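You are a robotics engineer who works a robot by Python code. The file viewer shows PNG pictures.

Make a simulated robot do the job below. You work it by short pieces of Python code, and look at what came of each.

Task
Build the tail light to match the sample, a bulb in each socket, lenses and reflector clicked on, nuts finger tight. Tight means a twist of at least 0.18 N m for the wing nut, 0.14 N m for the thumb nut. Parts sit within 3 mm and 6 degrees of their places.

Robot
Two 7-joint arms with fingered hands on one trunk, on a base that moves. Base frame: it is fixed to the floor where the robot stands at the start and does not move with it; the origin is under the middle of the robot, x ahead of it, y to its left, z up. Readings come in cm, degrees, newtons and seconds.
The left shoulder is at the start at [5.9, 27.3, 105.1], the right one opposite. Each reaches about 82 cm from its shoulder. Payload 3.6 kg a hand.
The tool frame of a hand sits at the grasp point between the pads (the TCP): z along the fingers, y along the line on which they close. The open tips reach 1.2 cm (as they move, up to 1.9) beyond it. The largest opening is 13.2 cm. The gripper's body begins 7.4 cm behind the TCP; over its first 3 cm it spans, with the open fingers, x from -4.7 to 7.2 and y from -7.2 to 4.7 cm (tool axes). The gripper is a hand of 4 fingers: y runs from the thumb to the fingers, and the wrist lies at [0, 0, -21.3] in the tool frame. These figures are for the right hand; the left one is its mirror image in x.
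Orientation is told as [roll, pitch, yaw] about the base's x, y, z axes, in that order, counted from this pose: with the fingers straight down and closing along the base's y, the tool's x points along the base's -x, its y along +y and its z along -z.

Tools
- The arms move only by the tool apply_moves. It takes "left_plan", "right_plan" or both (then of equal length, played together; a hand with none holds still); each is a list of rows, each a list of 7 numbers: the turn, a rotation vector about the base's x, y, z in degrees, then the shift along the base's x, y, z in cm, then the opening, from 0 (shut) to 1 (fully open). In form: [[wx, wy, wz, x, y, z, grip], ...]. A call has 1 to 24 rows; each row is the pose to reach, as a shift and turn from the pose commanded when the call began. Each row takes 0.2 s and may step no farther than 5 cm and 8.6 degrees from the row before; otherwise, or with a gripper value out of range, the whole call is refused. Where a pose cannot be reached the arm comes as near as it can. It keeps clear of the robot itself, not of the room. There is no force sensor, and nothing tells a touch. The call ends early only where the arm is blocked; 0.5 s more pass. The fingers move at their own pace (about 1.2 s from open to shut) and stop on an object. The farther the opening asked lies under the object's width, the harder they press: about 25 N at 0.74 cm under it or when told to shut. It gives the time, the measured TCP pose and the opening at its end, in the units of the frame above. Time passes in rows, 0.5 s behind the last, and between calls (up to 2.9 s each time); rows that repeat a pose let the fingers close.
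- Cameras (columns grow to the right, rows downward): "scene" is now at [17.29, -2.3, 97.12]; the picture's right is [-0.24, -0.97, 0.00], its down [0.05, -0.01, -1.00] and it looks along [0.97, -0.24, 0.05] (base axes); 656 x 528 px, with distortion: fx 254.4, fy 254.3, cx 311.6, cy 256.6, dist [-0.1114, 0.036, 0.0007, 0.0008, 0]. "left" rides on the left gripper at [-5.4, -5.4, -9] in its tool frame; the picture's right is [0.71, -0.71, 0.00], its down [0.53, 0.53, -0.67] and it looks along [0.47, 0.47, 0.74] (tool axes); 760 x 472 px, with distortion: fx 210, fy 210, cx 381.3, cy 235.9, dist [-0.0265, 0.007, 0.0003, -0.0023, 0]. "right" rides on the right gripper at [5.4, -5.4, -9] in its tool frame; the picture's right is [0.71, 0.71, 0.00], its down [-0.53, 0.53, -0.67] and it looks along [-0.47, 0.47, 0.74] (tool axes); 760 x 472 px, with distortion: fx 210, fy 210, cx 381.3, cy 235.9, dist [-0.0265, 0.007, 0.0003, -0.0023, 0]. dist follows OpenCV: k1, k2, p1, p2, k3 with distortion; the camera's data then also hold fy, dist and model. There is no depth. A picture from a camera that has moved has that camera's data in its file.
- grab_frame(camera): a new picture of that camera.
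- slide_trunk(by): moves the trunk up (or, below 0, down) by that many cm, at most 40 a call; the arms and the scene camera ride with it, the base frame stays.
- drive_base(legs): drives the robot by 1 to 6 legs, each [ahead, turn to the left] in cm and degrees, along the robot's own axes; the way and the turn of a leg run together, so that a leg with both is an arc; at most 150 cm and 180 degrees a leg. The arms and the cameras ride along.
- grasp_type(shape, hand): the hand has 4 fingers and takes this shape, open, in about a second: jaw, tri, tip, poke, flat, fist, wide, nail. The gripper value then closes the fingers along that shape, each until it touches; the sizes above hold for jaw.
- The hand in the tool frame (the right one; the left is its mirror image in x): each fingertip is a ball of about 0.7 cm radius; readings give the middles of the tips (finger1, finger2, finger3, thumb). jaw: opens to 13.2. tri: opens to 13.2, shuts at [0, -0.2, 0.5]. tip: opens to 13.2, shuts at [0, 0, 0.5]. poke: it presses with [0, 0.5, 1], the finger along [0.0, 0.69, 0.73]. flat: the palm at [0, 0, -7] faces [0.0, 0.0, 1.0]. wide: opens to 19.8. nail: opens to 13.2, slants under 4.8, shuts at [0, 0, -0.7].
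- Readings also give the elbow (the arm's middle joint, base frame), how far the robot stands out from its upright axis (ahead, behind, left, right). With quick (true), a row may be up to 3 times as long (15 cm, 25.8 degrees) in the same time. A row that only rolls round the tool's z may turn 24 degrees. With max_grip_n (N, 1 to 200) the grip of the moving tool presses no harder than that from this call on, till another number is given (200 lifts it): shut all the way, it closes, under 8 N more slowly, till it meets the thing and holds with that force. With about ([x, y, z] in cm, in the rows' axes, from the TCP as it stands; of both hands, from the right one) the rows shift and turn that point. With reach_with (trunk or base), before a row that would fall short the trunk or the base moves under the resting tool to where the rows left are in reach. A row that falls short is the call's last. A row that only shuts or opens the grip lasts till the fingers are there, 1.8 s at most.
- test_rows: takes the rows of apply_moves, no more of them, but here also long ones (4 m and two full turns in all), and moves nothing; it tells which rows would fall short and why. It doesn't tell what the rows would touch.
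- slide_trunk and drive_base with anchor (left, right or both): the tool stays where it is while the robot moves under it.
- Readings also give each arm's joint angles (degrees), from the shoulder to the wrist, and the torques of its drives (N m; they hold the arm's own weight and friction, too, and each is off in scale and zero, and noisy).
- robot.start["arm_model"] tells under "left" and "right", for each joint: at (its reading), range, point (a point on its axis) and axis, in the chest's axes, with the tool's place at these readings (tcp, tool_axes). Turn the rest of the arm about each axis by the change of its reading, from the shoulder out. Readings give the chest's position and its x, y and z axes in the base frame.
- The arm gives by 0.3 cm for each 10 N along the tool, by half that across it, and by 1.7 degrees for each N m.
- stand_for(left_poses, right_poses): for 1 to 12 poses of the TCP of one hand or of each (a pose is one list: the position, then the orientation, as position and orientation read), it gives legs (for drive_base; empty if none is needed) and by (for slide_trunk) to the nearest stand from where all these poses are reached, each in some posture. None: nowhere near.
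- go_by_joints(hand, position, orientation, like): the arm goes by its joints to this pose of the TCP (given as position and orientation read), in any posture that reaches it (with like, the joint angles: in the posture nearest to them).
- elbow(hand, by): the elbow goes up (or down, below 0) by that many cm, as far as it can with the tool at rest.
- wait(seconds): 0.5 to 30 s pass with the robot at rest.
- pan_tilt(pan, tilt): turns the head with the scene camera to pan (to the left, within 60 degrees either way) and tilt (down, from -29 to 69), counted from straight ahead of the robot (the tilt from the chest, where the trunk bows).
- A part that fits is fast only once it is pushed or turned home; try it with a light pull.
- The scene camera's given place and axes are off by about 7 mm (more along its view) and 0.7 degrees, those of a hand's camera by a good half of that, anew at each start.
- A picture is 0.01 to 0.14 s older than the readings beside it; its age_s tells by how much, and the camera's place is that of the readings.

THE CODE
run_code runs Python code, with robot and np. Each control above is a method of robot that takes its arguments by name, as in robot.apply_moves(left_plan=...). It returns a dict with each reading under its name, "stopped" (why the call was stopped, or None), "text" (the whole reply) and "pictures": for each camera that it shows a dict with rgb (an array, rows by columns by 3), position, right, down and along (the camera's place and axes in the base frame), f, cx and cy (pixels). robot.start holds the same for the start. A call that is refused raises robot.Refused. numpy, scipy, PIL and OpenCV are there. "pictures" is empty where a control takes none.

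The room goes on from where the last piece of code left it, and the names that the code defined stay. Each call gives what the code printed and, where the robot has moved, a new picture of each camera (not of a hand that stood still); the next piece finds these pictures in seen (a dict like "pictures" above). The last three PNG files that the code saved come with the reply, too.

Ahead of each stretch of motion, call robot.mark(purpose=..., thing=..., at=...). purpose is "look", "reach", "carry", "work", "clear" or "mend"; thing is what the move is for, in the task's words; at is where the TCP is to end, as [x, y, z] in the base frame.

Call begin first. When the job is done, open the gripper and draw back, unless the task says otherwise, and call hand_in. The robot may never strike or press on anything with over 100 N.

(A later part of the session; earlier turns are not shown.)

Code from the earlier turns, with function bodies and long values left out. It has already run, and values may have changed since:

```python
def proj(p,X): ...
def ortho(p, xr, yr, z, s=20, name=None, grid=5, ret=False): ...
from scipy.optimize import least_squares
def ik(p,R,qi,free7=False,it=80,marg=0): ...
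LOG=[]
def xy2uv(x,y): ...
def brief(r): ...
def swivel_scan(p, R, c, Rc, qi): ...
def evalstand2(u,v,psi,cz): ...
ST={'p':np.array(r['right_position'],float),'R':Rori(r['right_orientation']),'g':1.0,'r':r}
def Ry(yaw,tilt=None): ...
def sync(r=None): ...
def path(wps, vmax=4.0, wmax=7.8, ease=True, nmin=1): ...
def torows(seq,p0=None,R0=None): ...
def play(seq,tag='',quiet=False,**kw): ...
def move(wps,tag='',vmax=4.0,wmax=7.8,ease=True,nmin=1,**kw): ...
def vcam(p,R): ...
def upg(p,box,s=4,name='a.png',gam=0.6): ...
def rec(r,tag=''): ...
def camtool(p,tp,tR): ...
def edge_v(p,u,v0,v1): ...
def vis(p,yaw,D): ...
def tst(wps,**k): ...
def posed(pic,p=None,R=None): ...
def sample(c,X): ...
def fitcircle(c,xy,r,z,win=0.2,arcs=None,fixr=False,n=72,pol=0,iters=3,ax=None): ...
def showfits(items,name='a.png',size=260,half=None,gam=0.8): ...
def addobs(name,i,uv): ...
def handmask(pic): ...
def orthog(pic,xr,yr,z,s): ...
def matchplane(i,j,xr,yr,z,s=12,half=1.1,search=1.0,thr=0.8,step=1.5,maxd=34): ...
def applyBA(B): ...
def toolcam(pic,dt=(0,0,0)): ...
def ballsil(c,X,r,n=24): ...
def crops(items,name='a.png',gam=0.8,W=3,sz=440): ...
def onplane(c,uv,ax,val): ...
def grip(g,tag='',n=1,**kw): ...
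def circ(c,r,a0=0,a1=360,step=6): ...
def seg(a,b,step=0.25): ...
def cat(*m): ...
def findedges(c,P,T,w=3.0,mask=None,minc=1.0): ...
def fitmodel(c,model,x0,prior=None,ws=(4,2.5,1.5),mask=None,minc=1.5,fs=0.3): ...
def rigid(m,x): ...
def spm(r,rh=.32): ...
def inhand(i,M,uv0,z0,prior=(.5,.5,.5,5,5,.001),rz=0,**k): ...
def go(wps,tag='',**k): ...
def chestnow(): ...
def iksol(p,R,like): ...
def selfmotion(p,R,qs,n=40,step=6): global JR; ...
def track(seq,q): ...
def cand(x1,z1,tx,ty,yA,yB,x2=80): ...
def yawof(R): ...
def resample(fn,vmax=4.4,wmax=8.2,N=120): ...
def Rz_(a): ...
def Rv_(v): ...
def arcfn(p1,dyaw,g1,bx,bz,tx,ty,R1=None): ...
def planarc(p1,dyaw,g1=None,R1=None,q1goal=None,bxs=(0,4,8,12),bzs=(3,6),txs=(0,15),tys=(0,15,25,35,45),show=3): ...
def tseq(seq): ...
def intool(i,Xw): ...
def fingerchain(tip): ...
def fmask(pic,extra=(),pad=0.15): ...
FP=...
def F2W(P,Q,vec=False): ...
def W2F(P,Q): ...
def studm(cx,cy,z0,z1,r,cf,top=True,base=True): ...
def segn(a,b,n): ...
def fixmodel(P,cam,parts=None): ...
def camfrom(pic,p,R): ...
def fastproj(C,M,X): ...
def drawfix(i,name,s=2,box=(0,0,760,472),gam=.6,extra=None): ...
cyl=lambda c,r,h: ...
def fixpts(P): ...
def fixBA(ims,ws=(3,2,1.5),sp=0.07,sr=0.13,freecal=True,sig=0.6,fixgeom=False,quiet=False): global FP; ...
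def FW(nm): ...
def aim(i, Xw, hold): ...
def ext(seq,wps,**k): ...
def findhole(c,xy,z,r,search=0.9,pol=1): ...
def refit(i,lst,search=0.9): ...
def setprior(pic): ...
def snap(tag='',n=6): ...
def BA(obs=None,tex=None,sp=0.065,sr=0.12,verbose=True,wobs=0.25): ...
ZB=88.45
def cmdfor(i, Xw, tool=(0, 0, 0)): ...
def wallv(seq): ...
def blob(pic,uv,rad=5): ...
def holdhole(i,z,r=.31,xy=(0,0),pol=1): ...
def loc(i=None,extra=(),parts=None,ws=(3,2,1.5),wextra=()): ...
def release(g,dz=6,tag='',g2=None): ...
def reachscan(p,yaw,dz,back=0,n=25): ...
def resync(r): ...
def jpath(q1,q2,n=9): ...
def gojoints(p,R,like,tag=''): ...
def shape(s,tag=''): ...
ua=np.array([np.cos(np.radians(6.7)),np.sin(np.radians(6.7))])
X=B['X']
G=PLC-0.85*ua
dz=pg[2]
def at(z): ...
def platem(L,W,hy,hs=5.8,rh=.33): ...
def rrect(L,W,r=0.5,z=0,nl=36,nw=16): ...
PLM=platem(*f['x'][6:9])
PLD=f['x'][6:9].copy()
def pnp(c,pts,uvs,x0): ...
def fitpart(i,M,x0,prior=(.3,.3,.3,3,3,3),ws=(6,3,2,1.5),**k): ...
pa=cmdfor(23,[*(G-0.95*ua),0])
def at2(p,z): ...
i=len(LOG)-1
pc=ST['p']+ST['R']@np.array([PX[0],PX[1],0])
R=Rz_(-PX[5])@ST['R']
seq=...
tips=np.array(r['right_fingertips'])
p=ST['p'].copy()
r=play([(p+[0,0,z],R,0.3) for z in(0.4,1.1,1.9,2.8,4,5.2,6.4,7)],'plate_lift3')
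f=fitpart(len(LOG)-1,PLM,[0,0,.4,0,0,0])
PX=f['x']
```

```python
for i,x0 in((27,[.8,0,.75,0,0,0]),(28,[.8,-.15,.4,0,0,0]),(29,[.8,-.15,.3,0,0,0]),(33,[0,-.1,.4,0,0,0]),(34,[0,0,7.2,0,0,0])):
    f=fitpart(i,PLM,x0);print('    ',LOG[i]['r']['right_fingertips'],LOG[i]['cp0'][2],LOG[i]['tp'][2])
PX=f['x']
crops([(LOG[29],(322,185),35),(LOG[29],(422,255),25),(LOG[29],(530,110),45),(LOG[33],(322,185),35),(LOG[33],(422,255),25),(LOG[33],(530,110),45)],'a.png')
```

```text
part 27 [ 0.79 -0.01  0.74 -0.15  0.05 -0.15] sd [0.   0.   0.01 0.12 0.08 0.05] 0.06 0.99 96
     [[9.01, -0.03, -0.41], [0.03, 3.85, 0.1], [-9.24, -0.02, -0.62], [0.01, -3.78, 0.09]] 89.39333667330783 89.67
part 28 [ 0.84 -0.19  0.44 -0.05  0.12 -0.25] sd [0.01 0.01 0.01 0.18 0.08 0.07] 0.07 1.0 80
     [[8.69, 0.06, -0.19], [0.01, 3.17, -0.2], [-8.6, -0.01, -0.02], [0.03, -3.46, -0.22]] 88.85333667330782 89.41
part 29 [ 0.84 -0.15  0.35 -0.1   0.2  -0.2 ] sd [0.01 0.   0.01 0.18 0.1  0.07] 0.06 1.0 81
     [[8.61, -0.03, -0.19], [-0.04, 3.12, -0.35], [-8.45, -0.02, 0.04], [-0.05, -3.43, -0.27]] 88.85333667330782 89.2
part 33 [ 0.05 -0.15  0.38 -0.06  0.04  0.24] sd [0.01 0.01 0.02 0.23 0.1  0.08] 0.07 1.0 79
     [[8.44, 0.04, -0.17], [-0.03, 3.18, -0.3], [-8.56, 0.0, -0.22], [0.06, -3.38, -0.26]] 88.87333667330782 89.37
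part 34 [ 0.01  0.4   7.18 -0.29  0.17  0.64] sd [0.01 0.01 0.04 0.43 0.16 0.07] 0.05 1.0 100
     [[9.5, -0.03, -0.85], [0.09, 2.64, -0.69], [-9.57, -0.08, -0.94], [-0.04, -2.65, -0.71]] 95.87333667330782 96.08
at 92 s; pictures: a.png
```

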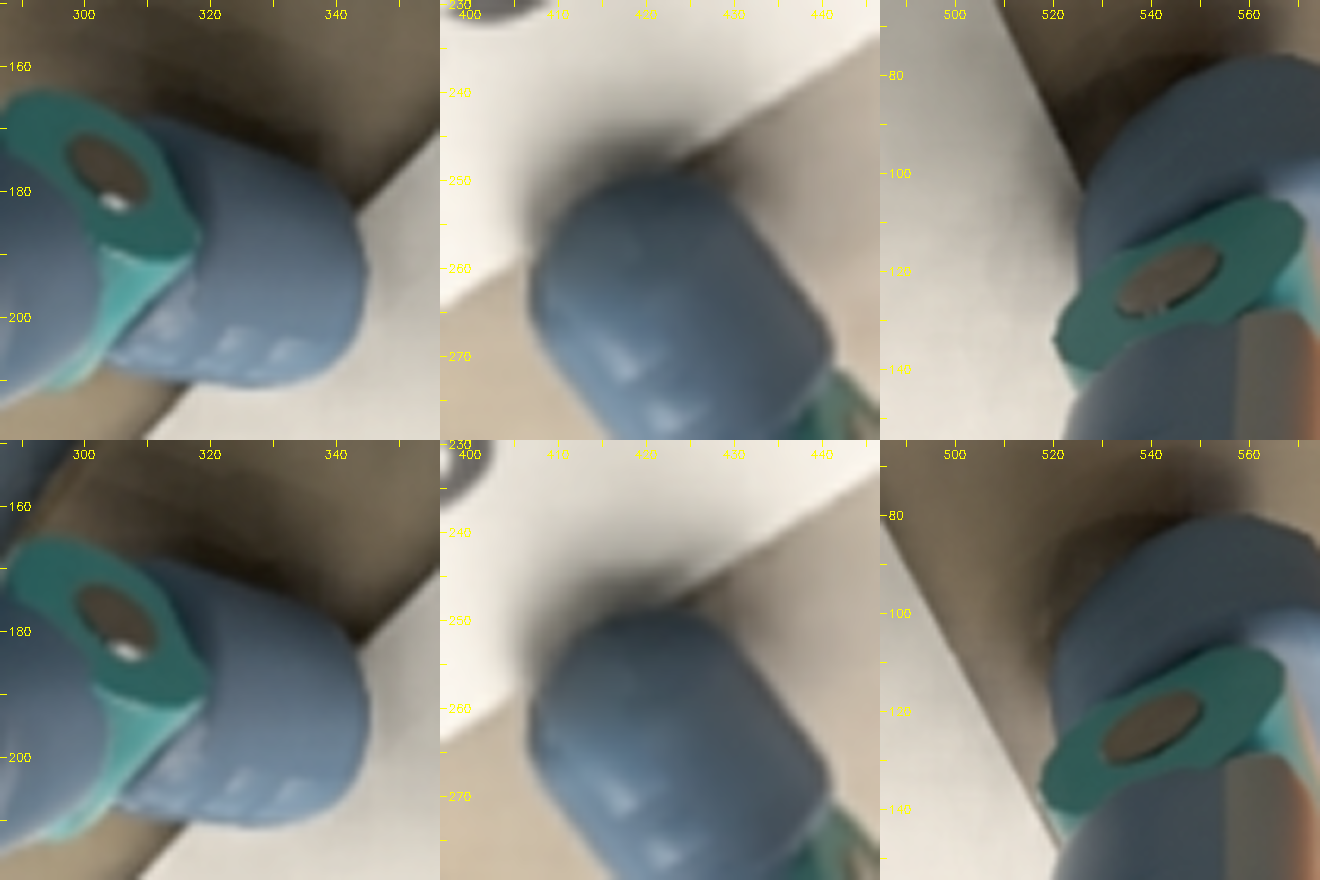

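```python
robot.mark(purpose='mend',thing='number plate, slipped from the nails',at=[63.3,-23.1,89])
pc=ST['p']+ST['R']@np.array([PX[0],PX[1]-.05,0]);R=Rz_(-PX[5])@ST['R']
seq=path([(at2(pc,92),R,.49),(at2(pc,89.9),R,.49)],vmax=1.8)+[(at2(pc,89.4),R,.49),(at2(pc,89.4),R,.49)]+[(at2(pc,z),R,g) for z,g in((89.2,.455),(89.02,.43),(88.86,.405),(88.86,.405),(88.84,.33))]
r=play(seq,'plate_pinch5',max_grip_n=5);print(r['right_fingertips'])
f=fitpart(len(LOG)-1,PLM,[0,0,.4,0,0,0])
p=ST['p'].copy()
r=play([(p+[0,0,z],R,0.33) for z in(0,0.1,.25,.45,.7,1.0,1.3)],'plate_lift4',max_grip_n=3);print(r['right_fingertips'])
f=fitpart(len(LOG)-1,PLM,[0,0,.5,0,0,0]);PX=f['x']
crops([(LOG[-1],(410,170),160,[f['uv']])],'a.png',sz=700)
```

```text
t 94.3 stop None pos [63.22, -23.11, 89.24] ori [0.2, -0.1, -175.3] open 5.67 nail
   q [-25.9, 91.3, -72.5, 115.9, -17.0, -24.0, -87.9] tau [-1.02, 8.62, -0.13, 1.36, -0.06, 0.03, -0.08] elb [72.08, -20.99, 138.14] chest [13.1, -16.35, 139.26]
   err [-0.11 -0.13  0.41] [-0.21  0.08  0.08] pic 35
[[8.49, -0.03, -0.14], [0.0, 3.34, -0.14], [-8.6, 0.01, -0.07], [0.05, -3.16, -0.35]]
part 35 [-0.01 -0.04  0.44  0.16  0.13  0.1 ] sd [0.01 0.01 0.02 0.25 0.1  0.09] 0.06 1.0 79
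t 96.0 stop None pos [63.33, -23.06, 90.38] ori [0.1, -0.2, -175.2] open 5.53 nail
   q [-27.1, 93.2, -71.7, 117.8, -18.3, -24.1, -86.5] tau [-2.42, 10.48, -0.72, 1.72, 0.05, 0.01, -0.04] elb [72.4, -20.85, 139.16] chest [13.14, -16.34, 139.26]
   err [ 0.   -0.08  0.25] [-0.12  0.19  0.18] pic 36
[[8.56, 0.03, -0.22], [0.01, 3.36, -0.32], [-8.81, 0.0, -0.32], [0.02, -3.32, -0.26]]
part 36 [-0.01 -0.04  0.41  0.35 -0.06  0.16] sd [0.   0.01 0.01 0.19 0.08 0.07] 0.08 1.0 80
at 96 s; pictures: scene, right, a.png
```

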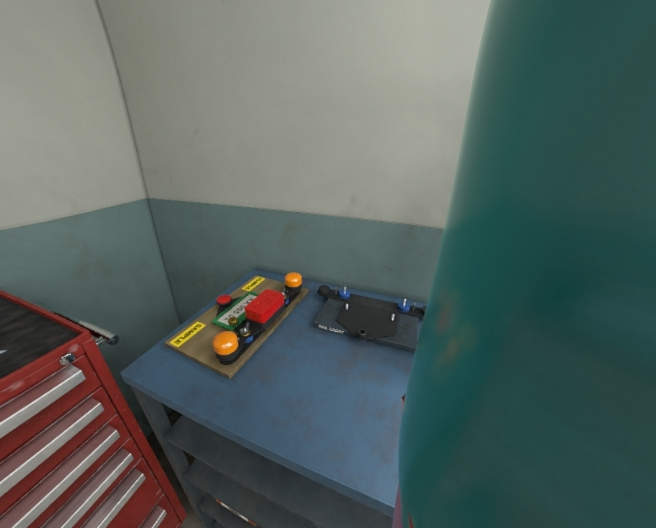

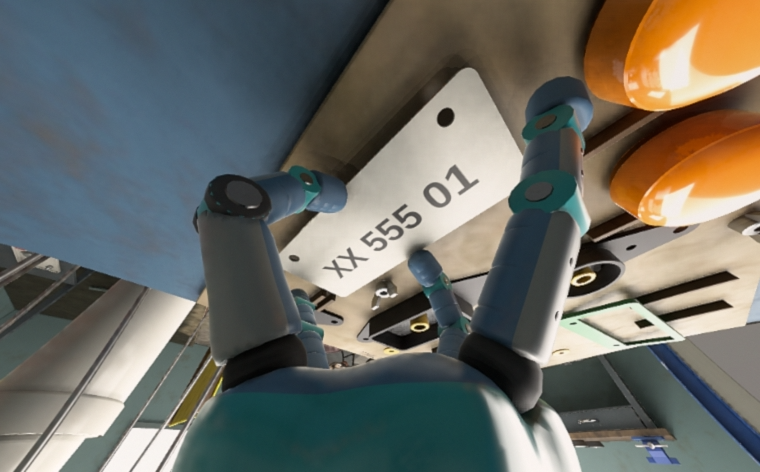

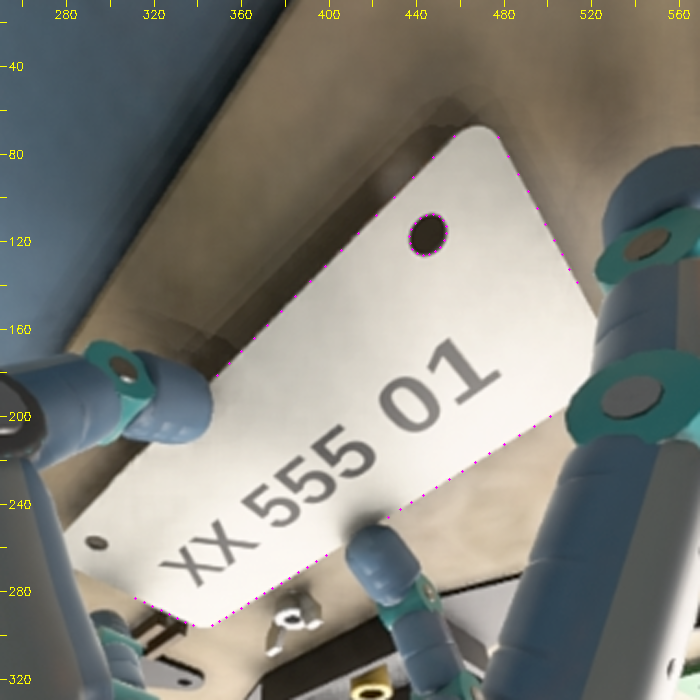

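```python
def curve(ctrl,yaw1,g=None,vmax=3.0,wmax=6.0,tilt=(0,0),ys=(0,1)):
    # Bezier curve through control points; yaw turned by yaw1 between ys
    P=np.array([ST['p']]+[np.array(c,float) for c in ctrl]);R0=ST['R'].copy();g0=ST['g'];g=g0 if g is None else g
    from math import comb
    n=len(P)-1
    def fn(s):
        p=sum(comb(n,k)*s**k*(1-s)**(n-k)*P[k] for k in range(n+1));t=np.clip((s-ys[0])/(ys[1]-ys[0]),0,1);b=np.sin(np.pi*s)
        return p,Rv_([tilt[0]*b,tilt[1]*b,0])@Rz_(yaw1*t)@R0,g0+(g-g0)*s
    return resample(fn,vmax,wmax)
tgt=F2W(FP,(-FP['xs']-2.19,0,0));print(tgt)
dy=(90+FP['th']+PX[5]-yawof(ST['R'])+180)%360-180;print(dy)
p=ST['p']
for mid in((62,-8),(66,-10),(74,-14)):
    seq=curve([p+[0,0,8],(mid[0],mid[1],97),(tgt[0],tgt[1],97),(tgt[0],tgt[1],93.6)],dy,vmax=2.6,wmax=5.5,ys=(.15,.9))
    T=track(seq,ST['r']['right_joint angles']);print(mid,len(seq),tseq(seq),np.abs(np.diff(T[:,:7],axis=0)).max(0).round());print(np.round(T[::3]))
```

```text
[72.51  7.62 89.69]
-88.23703395742808
(62, -8) 20 True [ 3.  4.  1.  4. 10.  2.  3.]
[[-27.  95. -71. 119. -18. -24. -86.   0.  72. -21. 140.]
 [-24. 103. -70. 127.  -8. -24. -82.   0.  72. -18. 144.]
 [-16. 106. -69. 128.  15. -22. -83.   0.  72. -17. 145.]
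 [ -6. 105. -67. 124.  44. -24. -92.   0.  72. -16. 145.]
 [  2. 102. -64. 116.  67. -30. -96.   0.  73. -15. 143.]
 [  8.  96. -62. 106.  79. -37. -93.   0.  73. -13. 141.]
 [ 12.  91. -60.  96.  84. -41. -86.   0.  73. -12. 138.]]
(66, -10) 20 True [ 4.  5.  1.  4. 11.  3.  5.]
[[ -27.   95.  -71.  119.  -18.  -24.  -86.    0.   72.  -21.  140.]
 [ -25.  103.  -69.  125.  -10.  -22.  -80.    0.   72.  -18.  144.]
 [ -17.  107.  -68.  126.   13.  -19.  -82.    0.   72.  -17.  146.]
 [  -7.  106.  -68.  122.   46.  -21.  -95.    0.   72.  -16.  146.]
 [   2.  103.  -65.  114.   70.  -28. -100.    0.   72.  -15.  144.]
 [   7.   97.  -62.  105.   81.  -36.  -95.    0.   73.  -13.  141.]
 [  12.   91.  -60.   96.   84.  -41.  -87.    0.   73.  -12.  138.]]
(74, -14) 20 True [ 4.  5.  1.  3. 16.  4. 10.]
[[ -28.   95.  -71.  119.  -19.  -24.  -86.    0.   72.  -21.  140.]
 [ -28.  104.  -68.  123.  -15.  -19.  -75.    0.   72.  -18.  145.]
 [ -21.  108.  -68.  121.    7.  -14.  -77.    0.   72.  -17.  146.]
 [  -8.  108.  -70.  117.   53.  -15. -103.    0.   72.  -16.  146.]
 [   0.  104.  -66.  111.   78.  -24. -109.    0.   72.  -15.  144.]
 [   7.   98.  -63.  103.   84.  -34. -100.    0.   73.  -14.  141.]
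 [  12.   91.  -61.   96.   85.  -41.  -87.    0.   73.  -12.  138.]]
at 96 s; pictures: scene
```

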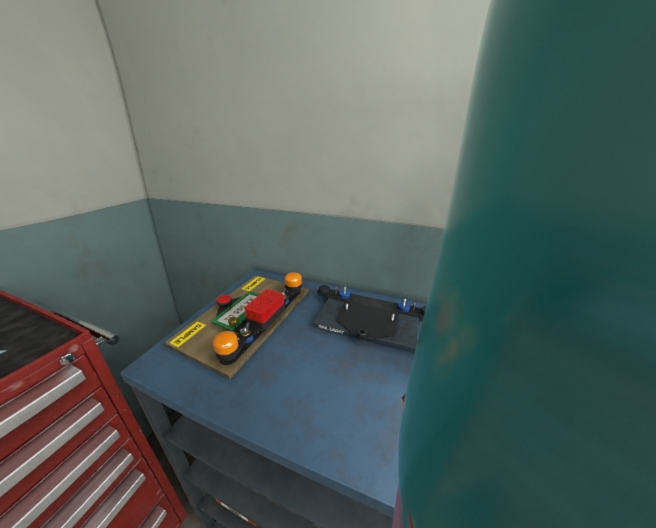

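```python
robot.mark(purpose='carry',thing='number plate',at=[72.5,7.6,90.9])
seq=curve([p+[0,0,8],(62,-8,97),(tgt[0],tgt[1],97),(tgt[0],tgt[1],93.8)],dy,vmax=2.6,wmax=5.5,ys=(.15,.9))
print(np.round([s[0] for s in seq[:6]],1))
r=play(seq,'plate_over');print(r['right_fingertips'])
f=fitpart(len(LOG)-1,PLM,PX);PX=f['x']
def box(L,W,z0,z1,x): return rigid((np.array([(a*L/2,b*W/2,z) for a in(-1,1) for b in(-1,1) for z in(z0,z1)]),np.zeros((8,3))),x)[0]
SPW=[cyl(FW('studL')-[0,0,3.1],1.7,1.1),cyl(FW('studR')-[0,0,3.1],1.7,1.1)]
i=loc(extra=[box(15.3,6.7,0,.2,PX)],wextra=SPW,ws=(5,3,2,1.5))
drawfix(i,'a.png',2,(100,0,760,360))
```

```text
[[ 63.3 -22.8  91.4]
 [ 63.3 -21.6  93.5]
 [ 63.3 -20.3  94.4]
 [ 63.5 -18.9  95.1]
 [ 63.6 -17.4  95.6]
 [ 63.9 -15.7  96. ]]
t 100.4 stop None pos [72.42, 7.56, 93.96] ori [-0.2, 0.2, 96.5] open 5.53 nail
   q [10.6, 89.1, -58.1, 94.5, 83.9, -42.5, -87.2] tau [4.52, 13.41, 3.78, 0.52, -0.1, -0.02, 0.02] elb [72.71, -11.89, 136.74] chest [13.16, -16.3, 139.26]
   err [-0.09 -0.06  0.16] [-0.18 -0.22  0.12] pic 37
[[8.56, 0.03, -0.22], [0.01, 3.36, -0.32], [-8.81, 0.0, -0.32], [0.02, -3.32, -0.26]]
part 37 [ 0.   -0.04  0.45  0.12  0.03  0.21] sd [0.   0.01 0.01 0.22 0.09 0.08] 0.12 1.0 80
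 pic 37 plate_over [ 0.03 -0.01 -0.02 -0.05  0.08  0.12] sd [0.02 0.01 0.01] 79 mad 0.28
at 100 s; pictures: scene, right, a.png
```

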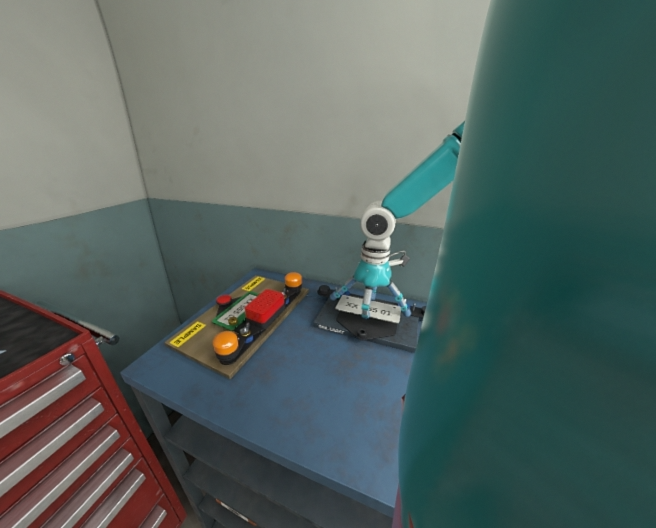

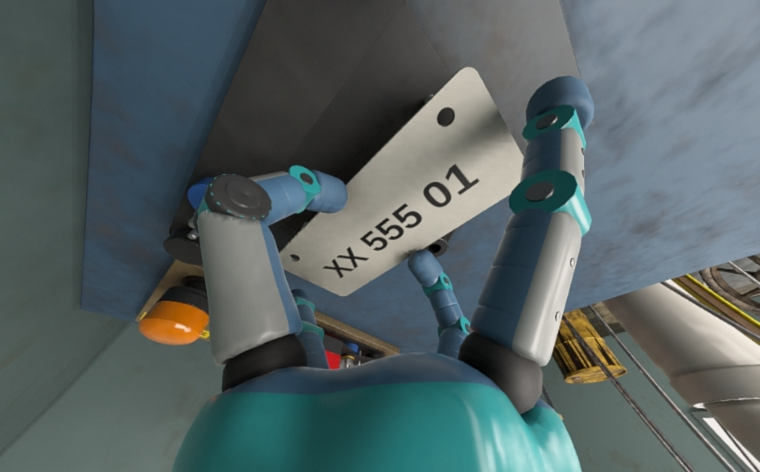

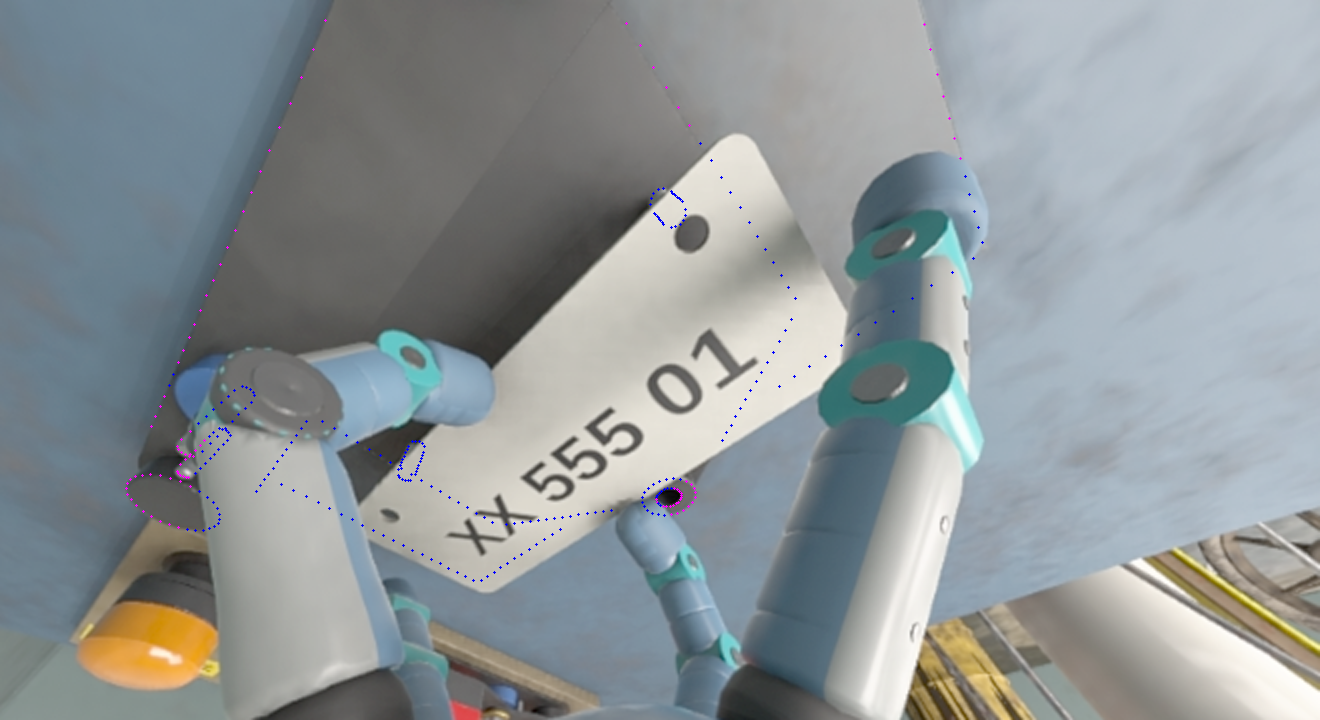

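```python
def aim2(i,holes,targets):
    # holes in the tool frame; returns the world shift of the TCP and the yaw that put them over the targets
    H=np.array(holes)@LOG[i]['eR'].T;T=np.array(targets,float)
    a=H[1]-H[0];b=T[1]-T[0];dyaw=(np.degrees(np.arctan2(b[1],b[0])-np.arctan2(a[1],a[0]))+180)%360-180
    H2=H@Rz_(dyaw).T+LOG[i]['ep'];d=T-H2
    print('aim2 shift',d.mean(0),'yaw %.2f'%dyaw,'gaps',-d[:,2],'raw',(T-H-LOG[i]['ep'])[:,:2].ravel());return d.mean(0),dyaw
def ppts(P,x): return rigid((np.array(P,float),np.array(P,float)),x)[0]
holes=ppts([(5.8,PLD[2],.2),(-5.8,PLD[2],.2)],PX)
d,dyw=aim2(i,holes,[FW('shR'),FW('shL')])
r=move([(ST['p']+[d[0],d[1],d[2]+.3],Rz_(dyw)@ST['R'],None)],'plate_near',vmax=0.7)
f=fitpart(len(LOG)-1,PLM,PX);PX=f['x']
i=loc(extra=[box(15.3,6.7,0,.2,PX)],wextra=SPW)
holes=ppts([(5.8,PLD[2],.2),(-5.8,PLD[2],.2)],PX);d,dyw=aim2(i,holes,[FW('shR'),FW('shL')])
c=posed(LOG[i]);tc=toolcam(LOG[i])
crops([(LOG[i],proj(tc,holes[k]),(22,14)[k],[proj(c,circ(FW(n),.25,step=20)[0])]) for k,n in enumerate(('shR','shL'))],'a.png',gam=.6)
```

```text
aim2 shift [-0.05 -0.01 -1.75] yaw -0.13 gaps [1.76 1.73] raw [-0.06 -0.04 -0.04  0.01]
t 101.5 stop None pos [72.56, 7.57, 92.49] ori [-0.3, 0.2, 96.5] open 5.53 nail
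   q [10.6, 86.7, -58.5, 92.4, 82.6, -42.1, -87.3] tau [4.79, 12.43, 3.79, 0.17, 0.02, -0.07, -0.04] elb [72.6, -11.58, 135.38] chest [13.14, -16.31, 139.26]
   err [ 0.1  -0.04  0.14] [-0.17 -0.32  0.25] pic 38
part 38 [ 0.   -0.05  0.45  0.01  0.07  0.25] sd [0.   0.01 0.01 0.23 0.09 0.08] 0.12 0.99 81
 pic 38 plate_near [-0.07 -0.03  0.01  0.07  0.05 -0.04] sd [0.01 0.01 0.01] 97 mad 0.17
aim2 shift [ 0.    0.03 -0.31] yaw 0.01 gaps [0.32 0.3 ] raw [ 0.    0.01 -0.    0.05]
at 102 s; pictures: scene, right, a.png
```

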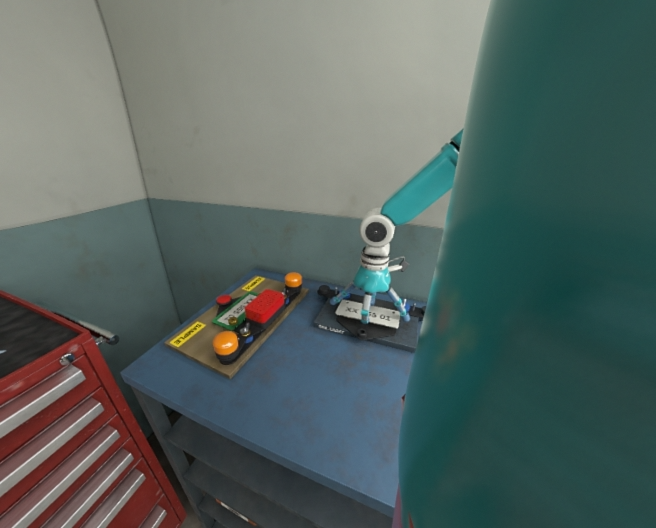

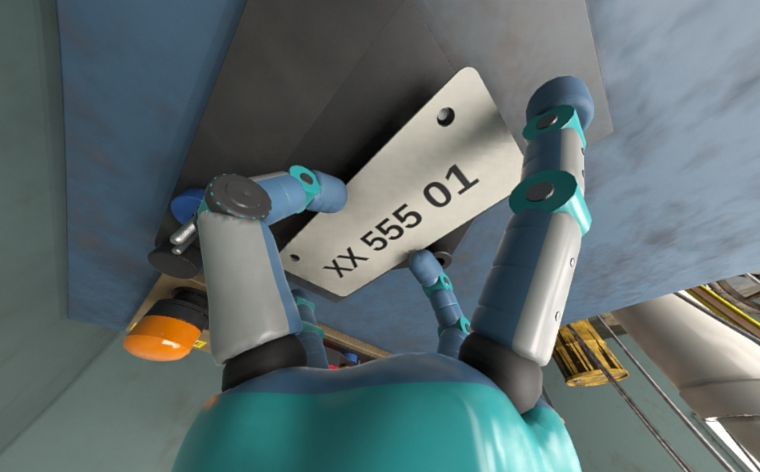

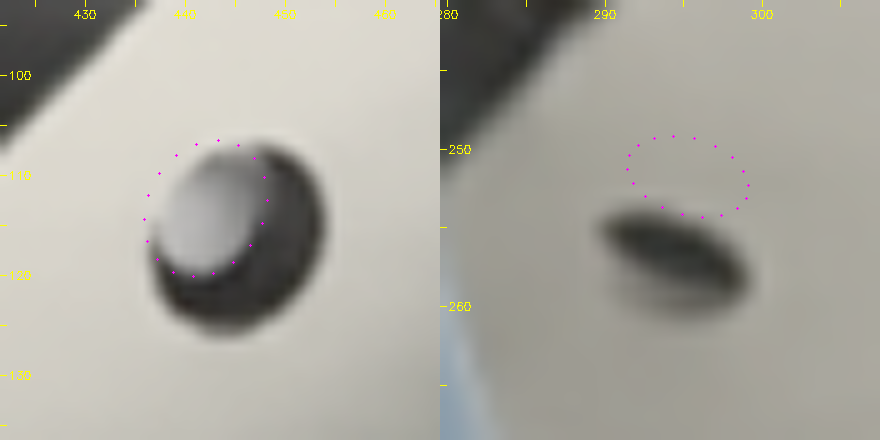

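```python
r=move([(ST['p']+[0,.02,-1.0],None,None)],'plate_in',vmax=0.25,ease=False);print(r['right_fingertips'])
f=fitpart(len(LOG)-1,PLM,PX);PX=f['x']
i=loc(extra=[box(15.3,6.7,0,.2,PX)],wextra=SPW)
holes=ppts([(5.8,PLD[2],.2),(-5.8,PLD[2],.2)],PX);d,dyw=aim2(i,holes,[FW('shR'),FW('shL')])
c=posed(LOG[i]);tc=toolcam(LOG[i])
crops([(LOG[i],proj(tc,holes[k]),(22,14)[k],[proj(c,circ(FW(n),.25,step=20)[0])]) for k,n in enumerate(('shR','shL'))],'a.png',gam=.6)
```

```text
t 102.8 stop None pos [72.47, 7.54, 91.62] ori [-0.3, 0.2, 96.5] open 5.53 nail
   q [10.6, 85.2, -58.8, 90.7, 82.1, -41.8, -87.7] tau [4.03, 12.49, 3.69, 0.13, 0.0, 0.0, -0.06] elb [72.11, -11.41, 134.9] chest [13.14, -16.31, 139.26]
   err [ 0.01 -0.09  0.27] [-0.17 -0.32  0.25] pic 39
[[8.56, 0.03, -0.22], [0.01, 3.36, -0.32], [-8.81, 0.0, -0.32], [0.02, -3.32, -0.26]]
part 39 [-0.01 -0.05  0.45  0.05 -0.87  0.22] sd [0.   0.01 0.02 0.25 0.1  0.09] 0.11 0.94 81
 pic 39 plate_in [-0.04 -0.03 -0.02  0.1   0.06 -0.06] sd [0.01 0.01 0.01] 112 mad 0.20
aim2 shift [ 0.01 -0.02  0.63] yaw -0.00 gaps [-0.72 -0.54] raw [ 0.01 -0.04  0.01  0.  ]
at 103 s; pictures: scene, right, a.png
```

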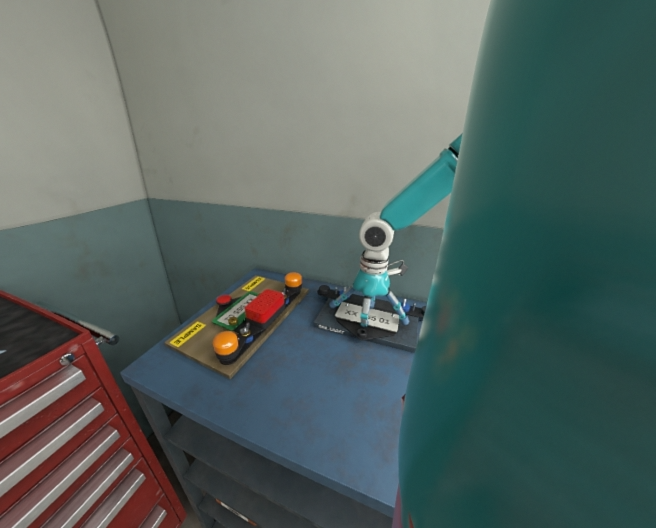

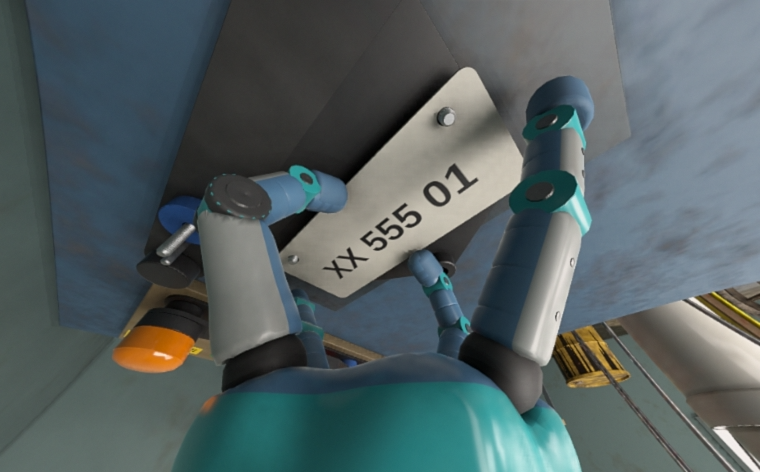

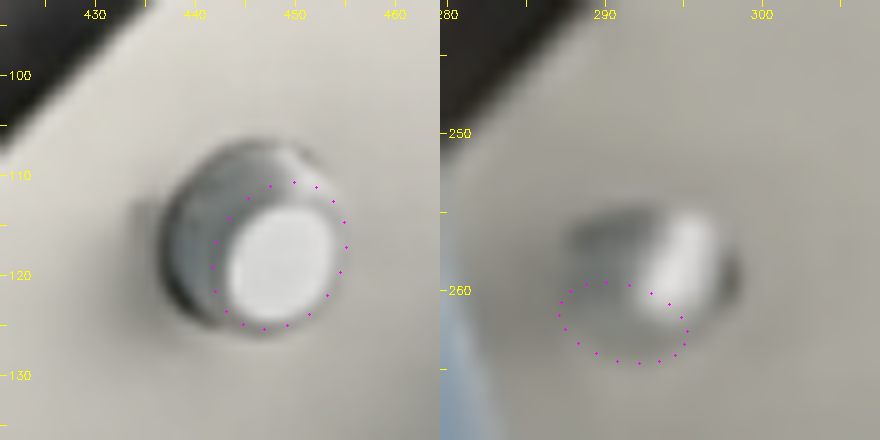

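```python
r=move([(ST['p']+[0,0,-0.75],None,None)],'plate_low',vmax=0.3,ease=False)
robot.mark(purpose='clear',thing='number plate',at=[72.5,7.6,97])
r=release(0.46,6.5,'plate_done');print(r['right_fingertips'])
i=len(LOG)-1;ztop=LOG[i]['cp'][2]-FP['z']-.2
f=fitpart(i,PLM,[0,0,ztop,0,0,0]);print(ztop)
i=loc(extra=[box(15.3,6.7,0,.2,f['x'])],wextra=SPW)
print(W2F(FP,ppts([(5.8,PLD[2],0),(-5.8,PLD[2],0),(0,3.1,0)],f['x'])@LOG[i]['eR'].T+LOG[i]['ep']))
ortho(posed(LOG[7]),(64,86),(-64,-40),ZB+.3,40,'a.png',grid=2);ortho(posed(LOG[4]),(64,86),(-64,-40),ZB+.3,40,'b.png',grid=2)
```

```text
t 103.7 stop None pos [72.43, 7.45, 90.8] ori [-0.3, 0.2, 96.5] open 5.53 nail
   q [10.7, 83.9, -59.0, 89.6, 81.5, -41.7, -87.8] tau [5.09, 11.82, 3.83, 0.83, 0.08, 0.04, -0.03] elb [72.16, -11.61, 134.2] chest [13.16, -16.32, 139.26]
   err [-0.03 -0.18  0.2 ] [-0.17 -0.32  0.25] pic 40
t 105.8 stop None pos [72.4, 7.38, 97.44] ori [-0.3, 0.2, 96.5] open 6.07 nail
   q [10.2, 94.6, -56.1, 99.8, 86.3, -43.6, -86.5] tau [4.42, 12.46, 3.94, -0.24, 0.08, -0.12, -0.08] elb [72.65, -12.35, 139.93] chest [13.14, -16.32, 139.26]
   err [-0.06 -0.25  0.34] [-0.17 -0.32  0.25] pic 41
[[9.37, 0.02, -0.69], [0.07, 3.57, 0.0], [-9.24, 0.0, -0.64], [-0.01, -3.75, 0.0]]
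part 41 [-0.09 -0.09  7.18 -0.65 -0.01  0.26] sd [0.01 0.01 0.03 0.4  0.19 0.08] 0.07 0.94 104
7.239330222108793
 pic 41 plate_done [-0.06  0.07  0.11  0.02  0.03  0.07] sd [0.02 0.02 0.01] 151 mad 0.29
[[ -5.6   -5.71   0.36]
 [ -5.62   5.89   0.35]
 [-10.91   0.08   0.39]]
at 106 s; pictures: scene, right, a.png, b.png
```

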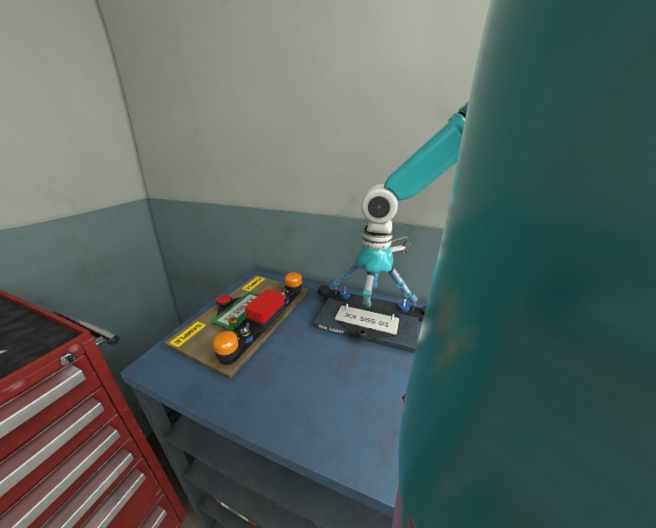

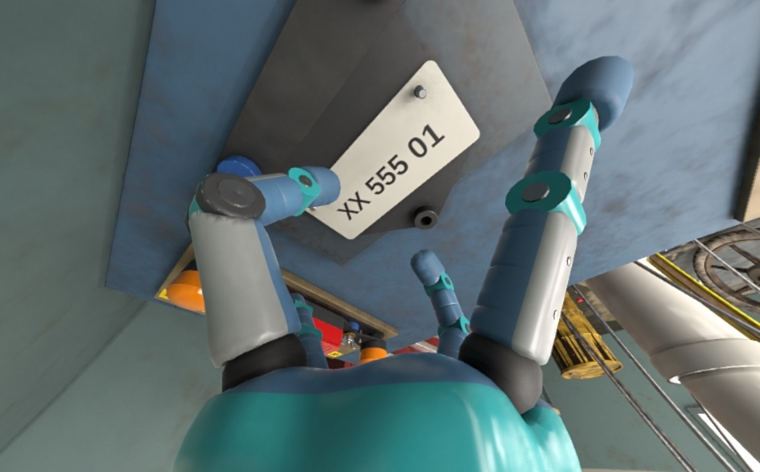

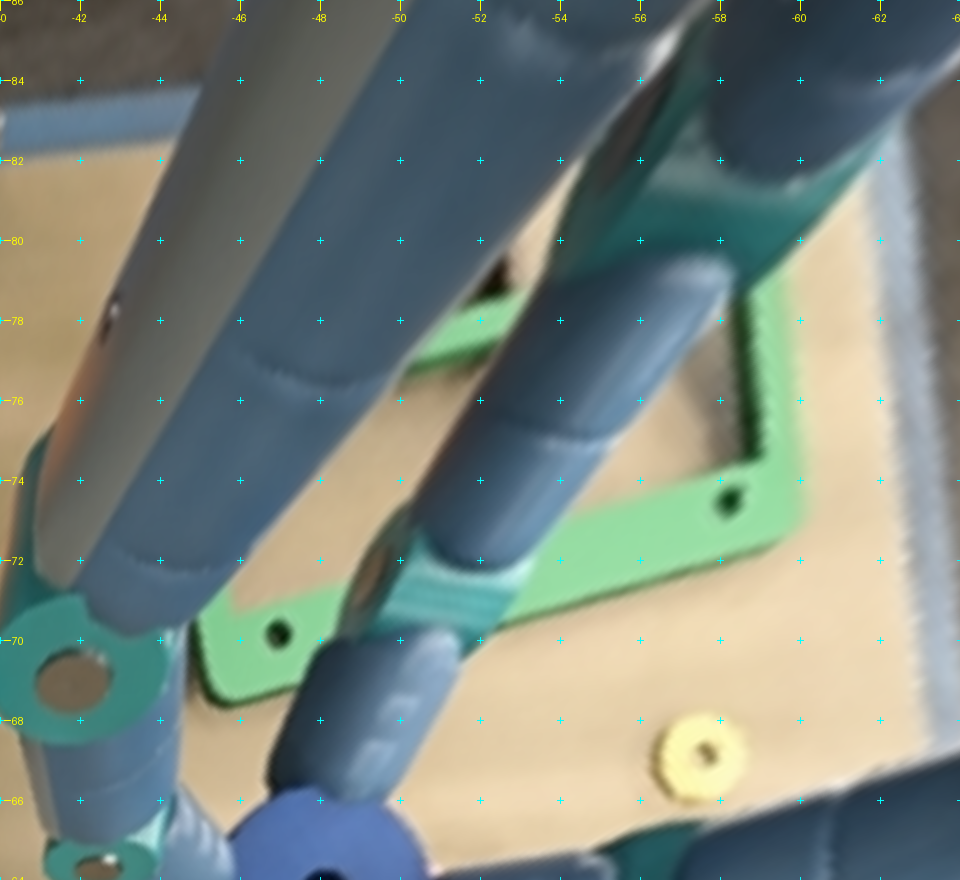

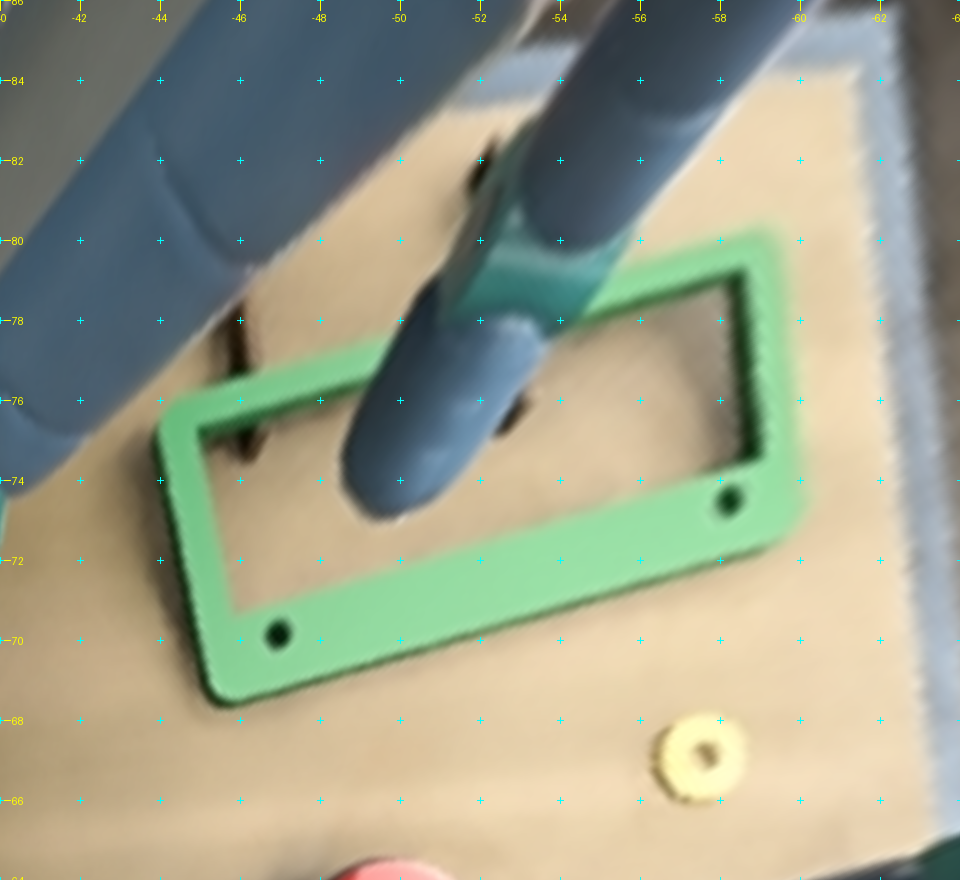

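```python
FB=np.array([71.3,-52.3])
dy=106.7-yawof(ST['R'])
for dzz in(0,-4,-7):
    c0,Rc=chestnow();q,e=ik(Rc.T@(np.array([*FB,88.6])-c0-[0,0,dzz]),Rc.T@Ry(106.7),[-40,70,-70,60,-90,-50,50]);print(dzz,np.round(q),round(e,2))
seq=curve([(66,-5,99),(66,-35,99),(*FB,95)],dy,vmax=4.4,wmax=8)
seq=ext(seq,[((*FB,88.6),None,None)])
T=track(seq,ST['r']['right_joint angles']);print(len(seq),tseq(seq));print(np.round(T[::2]))
```

```text
0 [ -45.   67.  -86.   57. -110.  -41.   80.] 0.0
-4 [ -49.   73.  -85.   66. -107.  -43.   75.] 0.0
-7 [ -52.   77.  -84.   72. -106.  -45.   73.] 0.0
18 True
[[   8.   96.  -57.  103.   85.  -41.  -84.    0.   73.  -13.  141.]
 [  -3.  106.  -61.  117.   72.  -27.  -72.    0.   72.  -15.  145.]
 [ -13.  111.  -67.  124.   35.  -15.  -41.    0.   72.  -16.  148.]
 [ -18.  111.  -80.  125.  -30.  -15.   15.    0.   72.  -16.  148.]
 [ -27.  106.  -87.  119.  -65.  -25.   41.    0.   72.  -18.  146.]
 [ -35.   98.  -91.  107.  -82.  -34.   52.    0.   72.  -22.  143.]
 [ -40.   87.  -95.   90.  -93.  -43.   62.    0.   71.  -26.  139.]
 [ -43.   77.  -97.   71. -100.  -49.   72.    0.   69.  -30.  135.]
 [ -40.   69.  -97.   61. -101.  -46.   76.    0.   67.  -31.  131.]]
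at 106 s; pictures: scene
```

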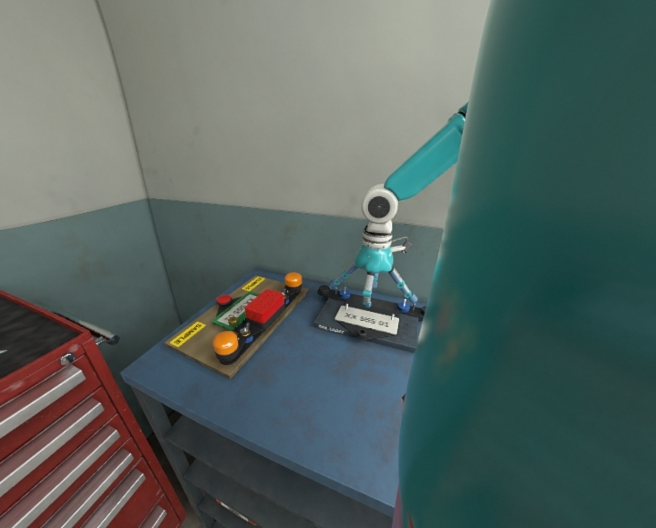

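```python
robot.mark(purpose='reach',thing='green frame',at=[71.3,-52.3,88.7])
seq=curve([(66,-5,99),(66,-35,99),(*FB,98),(*FB,94)],dy,g=0.27,vmax=4.4,wmax=8);assert tseq(seq)
r=play(seq,'frame_hover');print(r['right_fingertips'])
ortho(posed(LOG[-1]),(64,86),(-64,-40),ZB+.5,40,'a.png',grid=2)
```

```text
t 109.7 stop None pos [71.24, -52.54, 94.34] ori [0.2, 0.0, 106.7] open 3.69 nail
   q [-34.7, 74.0, -112.2, 69.0, -92.2, -54.4, 71.8] tau [-8.07, 11.75, -4.15, 0.0, 0.11, 0.03, -0.05] elb [69.31, -29.0, 132.33] chest [13.14, -16.36, 139.28]
   err [-0.06 -0.24  0.34] [-0.06  0.19  0.  ] pic 42
[[9.67, 0.06, -0.84], [0.06, 2.43, -0.78], [-9.29, 0.0, -0.66], [-0.03, -2.52, -0.74]]
at 110 s; pictures: scene, right, a.png
```

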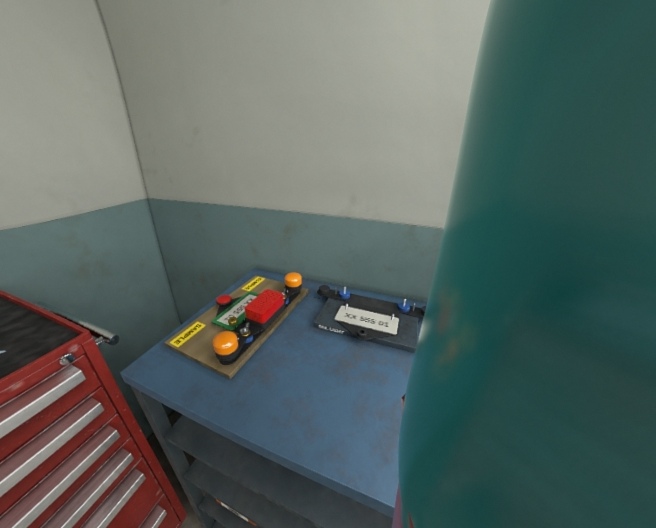

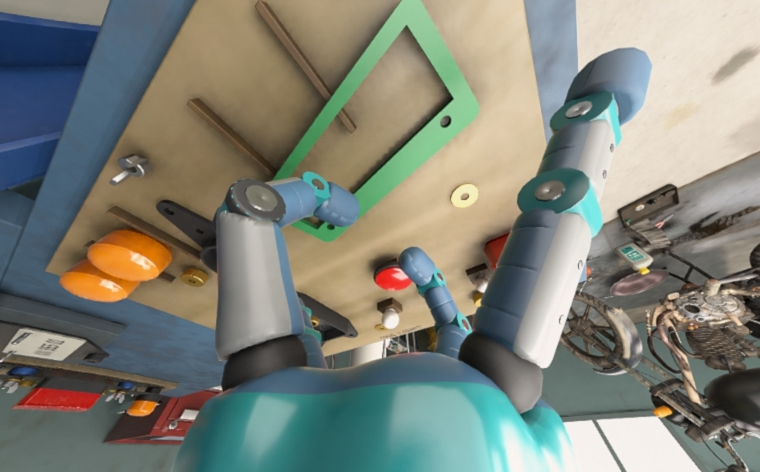

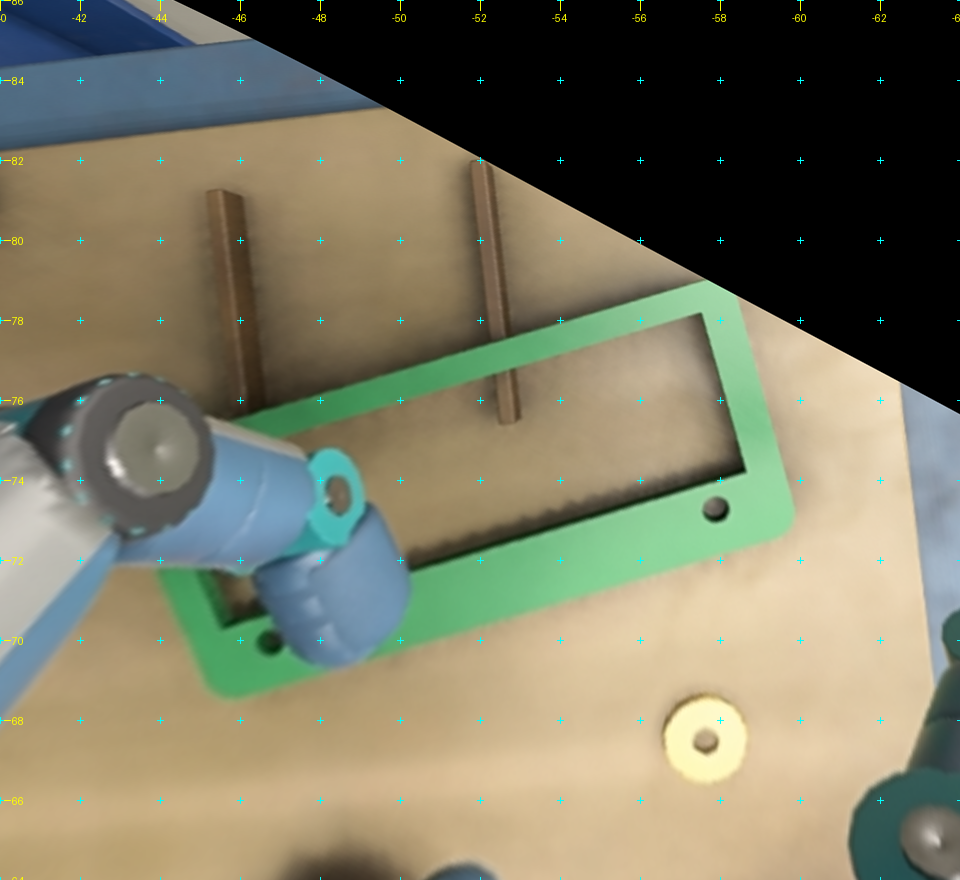

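```python
it=refit(42,[('w2',X['w2'],.33)],.5)
def framem(L,yo,yi,yw,yt,wl,rh=.32):
    return cat(segn((-L+.7,yo,0),(L-.7,yo,0),34),segn((-L+.7,yt,0),(L-.7,yt,0),34),segn((-L,yt+.7,0),(-L,yo-.7,0),16),segn((L,yt+.7,0),(L,yo-.7,0),16),
      segn((-wl+.2,yi,0),(wl-.2,yi,0),30),segn((-wl+.2,yw,0),(wl-.2,yw,0),30),segn((-wl,yw+.2,0),(-wl,yi-.2,0),12),segn((wl,yw+.2,0),(wl,yi-.2,0),12),circ((5.8,0,0),rh,step=20),circ((-5.8,0,0),rh,step=20))
def fitmulti(cs,masks,model,x0,prior,ws=(5,3,2,1.5),minc=1.5):
    x=np.array(x0,float);x00=x.copy()
    for w in ws:
        P,T=model(x);D=[findedges(c,P,T,w,m,minc) for c,m in zip(cs,masks)]
        def f(x):
            P=model(x)[0];return np.r_[np.concatenate([((proj(c,P[ok])-E[ok])*n[ok]).sum(1) for c,(E,n,ok,b) in zip(cs,D) if ok.any()]),0.3*(x-x00)/np.array(prior)]
        s=least_squares(f,x,loss='cauchy',f_scale=.3,x_scale=np.array(prior));x=s.x
    e=s.fun[:-len(x)];print('fit',x,'mad %.2f inl %.2f'%(np.median(np.abs(e)),(np.abs(e)<.6).mean()),len(e))
    return x,[proj(c,model(x)[0][d[2]]) for c,d in zip(cs,D)]
def wrigid(M,x,R0):
    R=R0@Rv_(x[3:6]);return M[0]@R.T+x[:3],M[1]@R.T
R0=Ry(106.7)
x,uvs=fitmulti([posed(LOG[42]),posed(LOG[4])],[fmask(LOG[42]),fmask(LOG[4])],lambda x:wrigid(framem(*x[6:]),x,R0),[71.65,-52.35,89.0,5,0,0,7.5,1.4,-.7,-4.8,-5.6,6.7],[.3,.3,.3,3,2,2,.3,.3,.3,.3,.3,.3])
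FRX=x.copy();FRM=framem(*x[6:])
crops([(LOG[42],(380,125),130,[uvs[0]]),(LOG[4],(435,268),60,[uvs[1]])],'a.png',sz=650)
print(wrigid((np.array([(0,x[7],0),(0,x[8],0),(0,x[10],0),(7,0,0),(-7,0,0)]),np.zeros((5,3))),x,R0)[0])
```

```text
42 w2 [ 67.19 -57.68  88.57] d [-0.04  0.15  0.  ] 0.324 0.005
fit [ 71.64 -52.35  88.95   7.55   0.14   0.17   7.68   1.21  -0.7   -4.88  -5.59   6.77] mad 0.11 inl 0.96 326
[[ 70.49 -52.69  88.79]
 [ 72.3  -52.15  89.04]
 [ 76.95 -50.77  89.68]
 [ 73.63 -59.06  88.96]
 [ 69.65 -45.63  88.93]]
at 110 s; pictures: a.png
```

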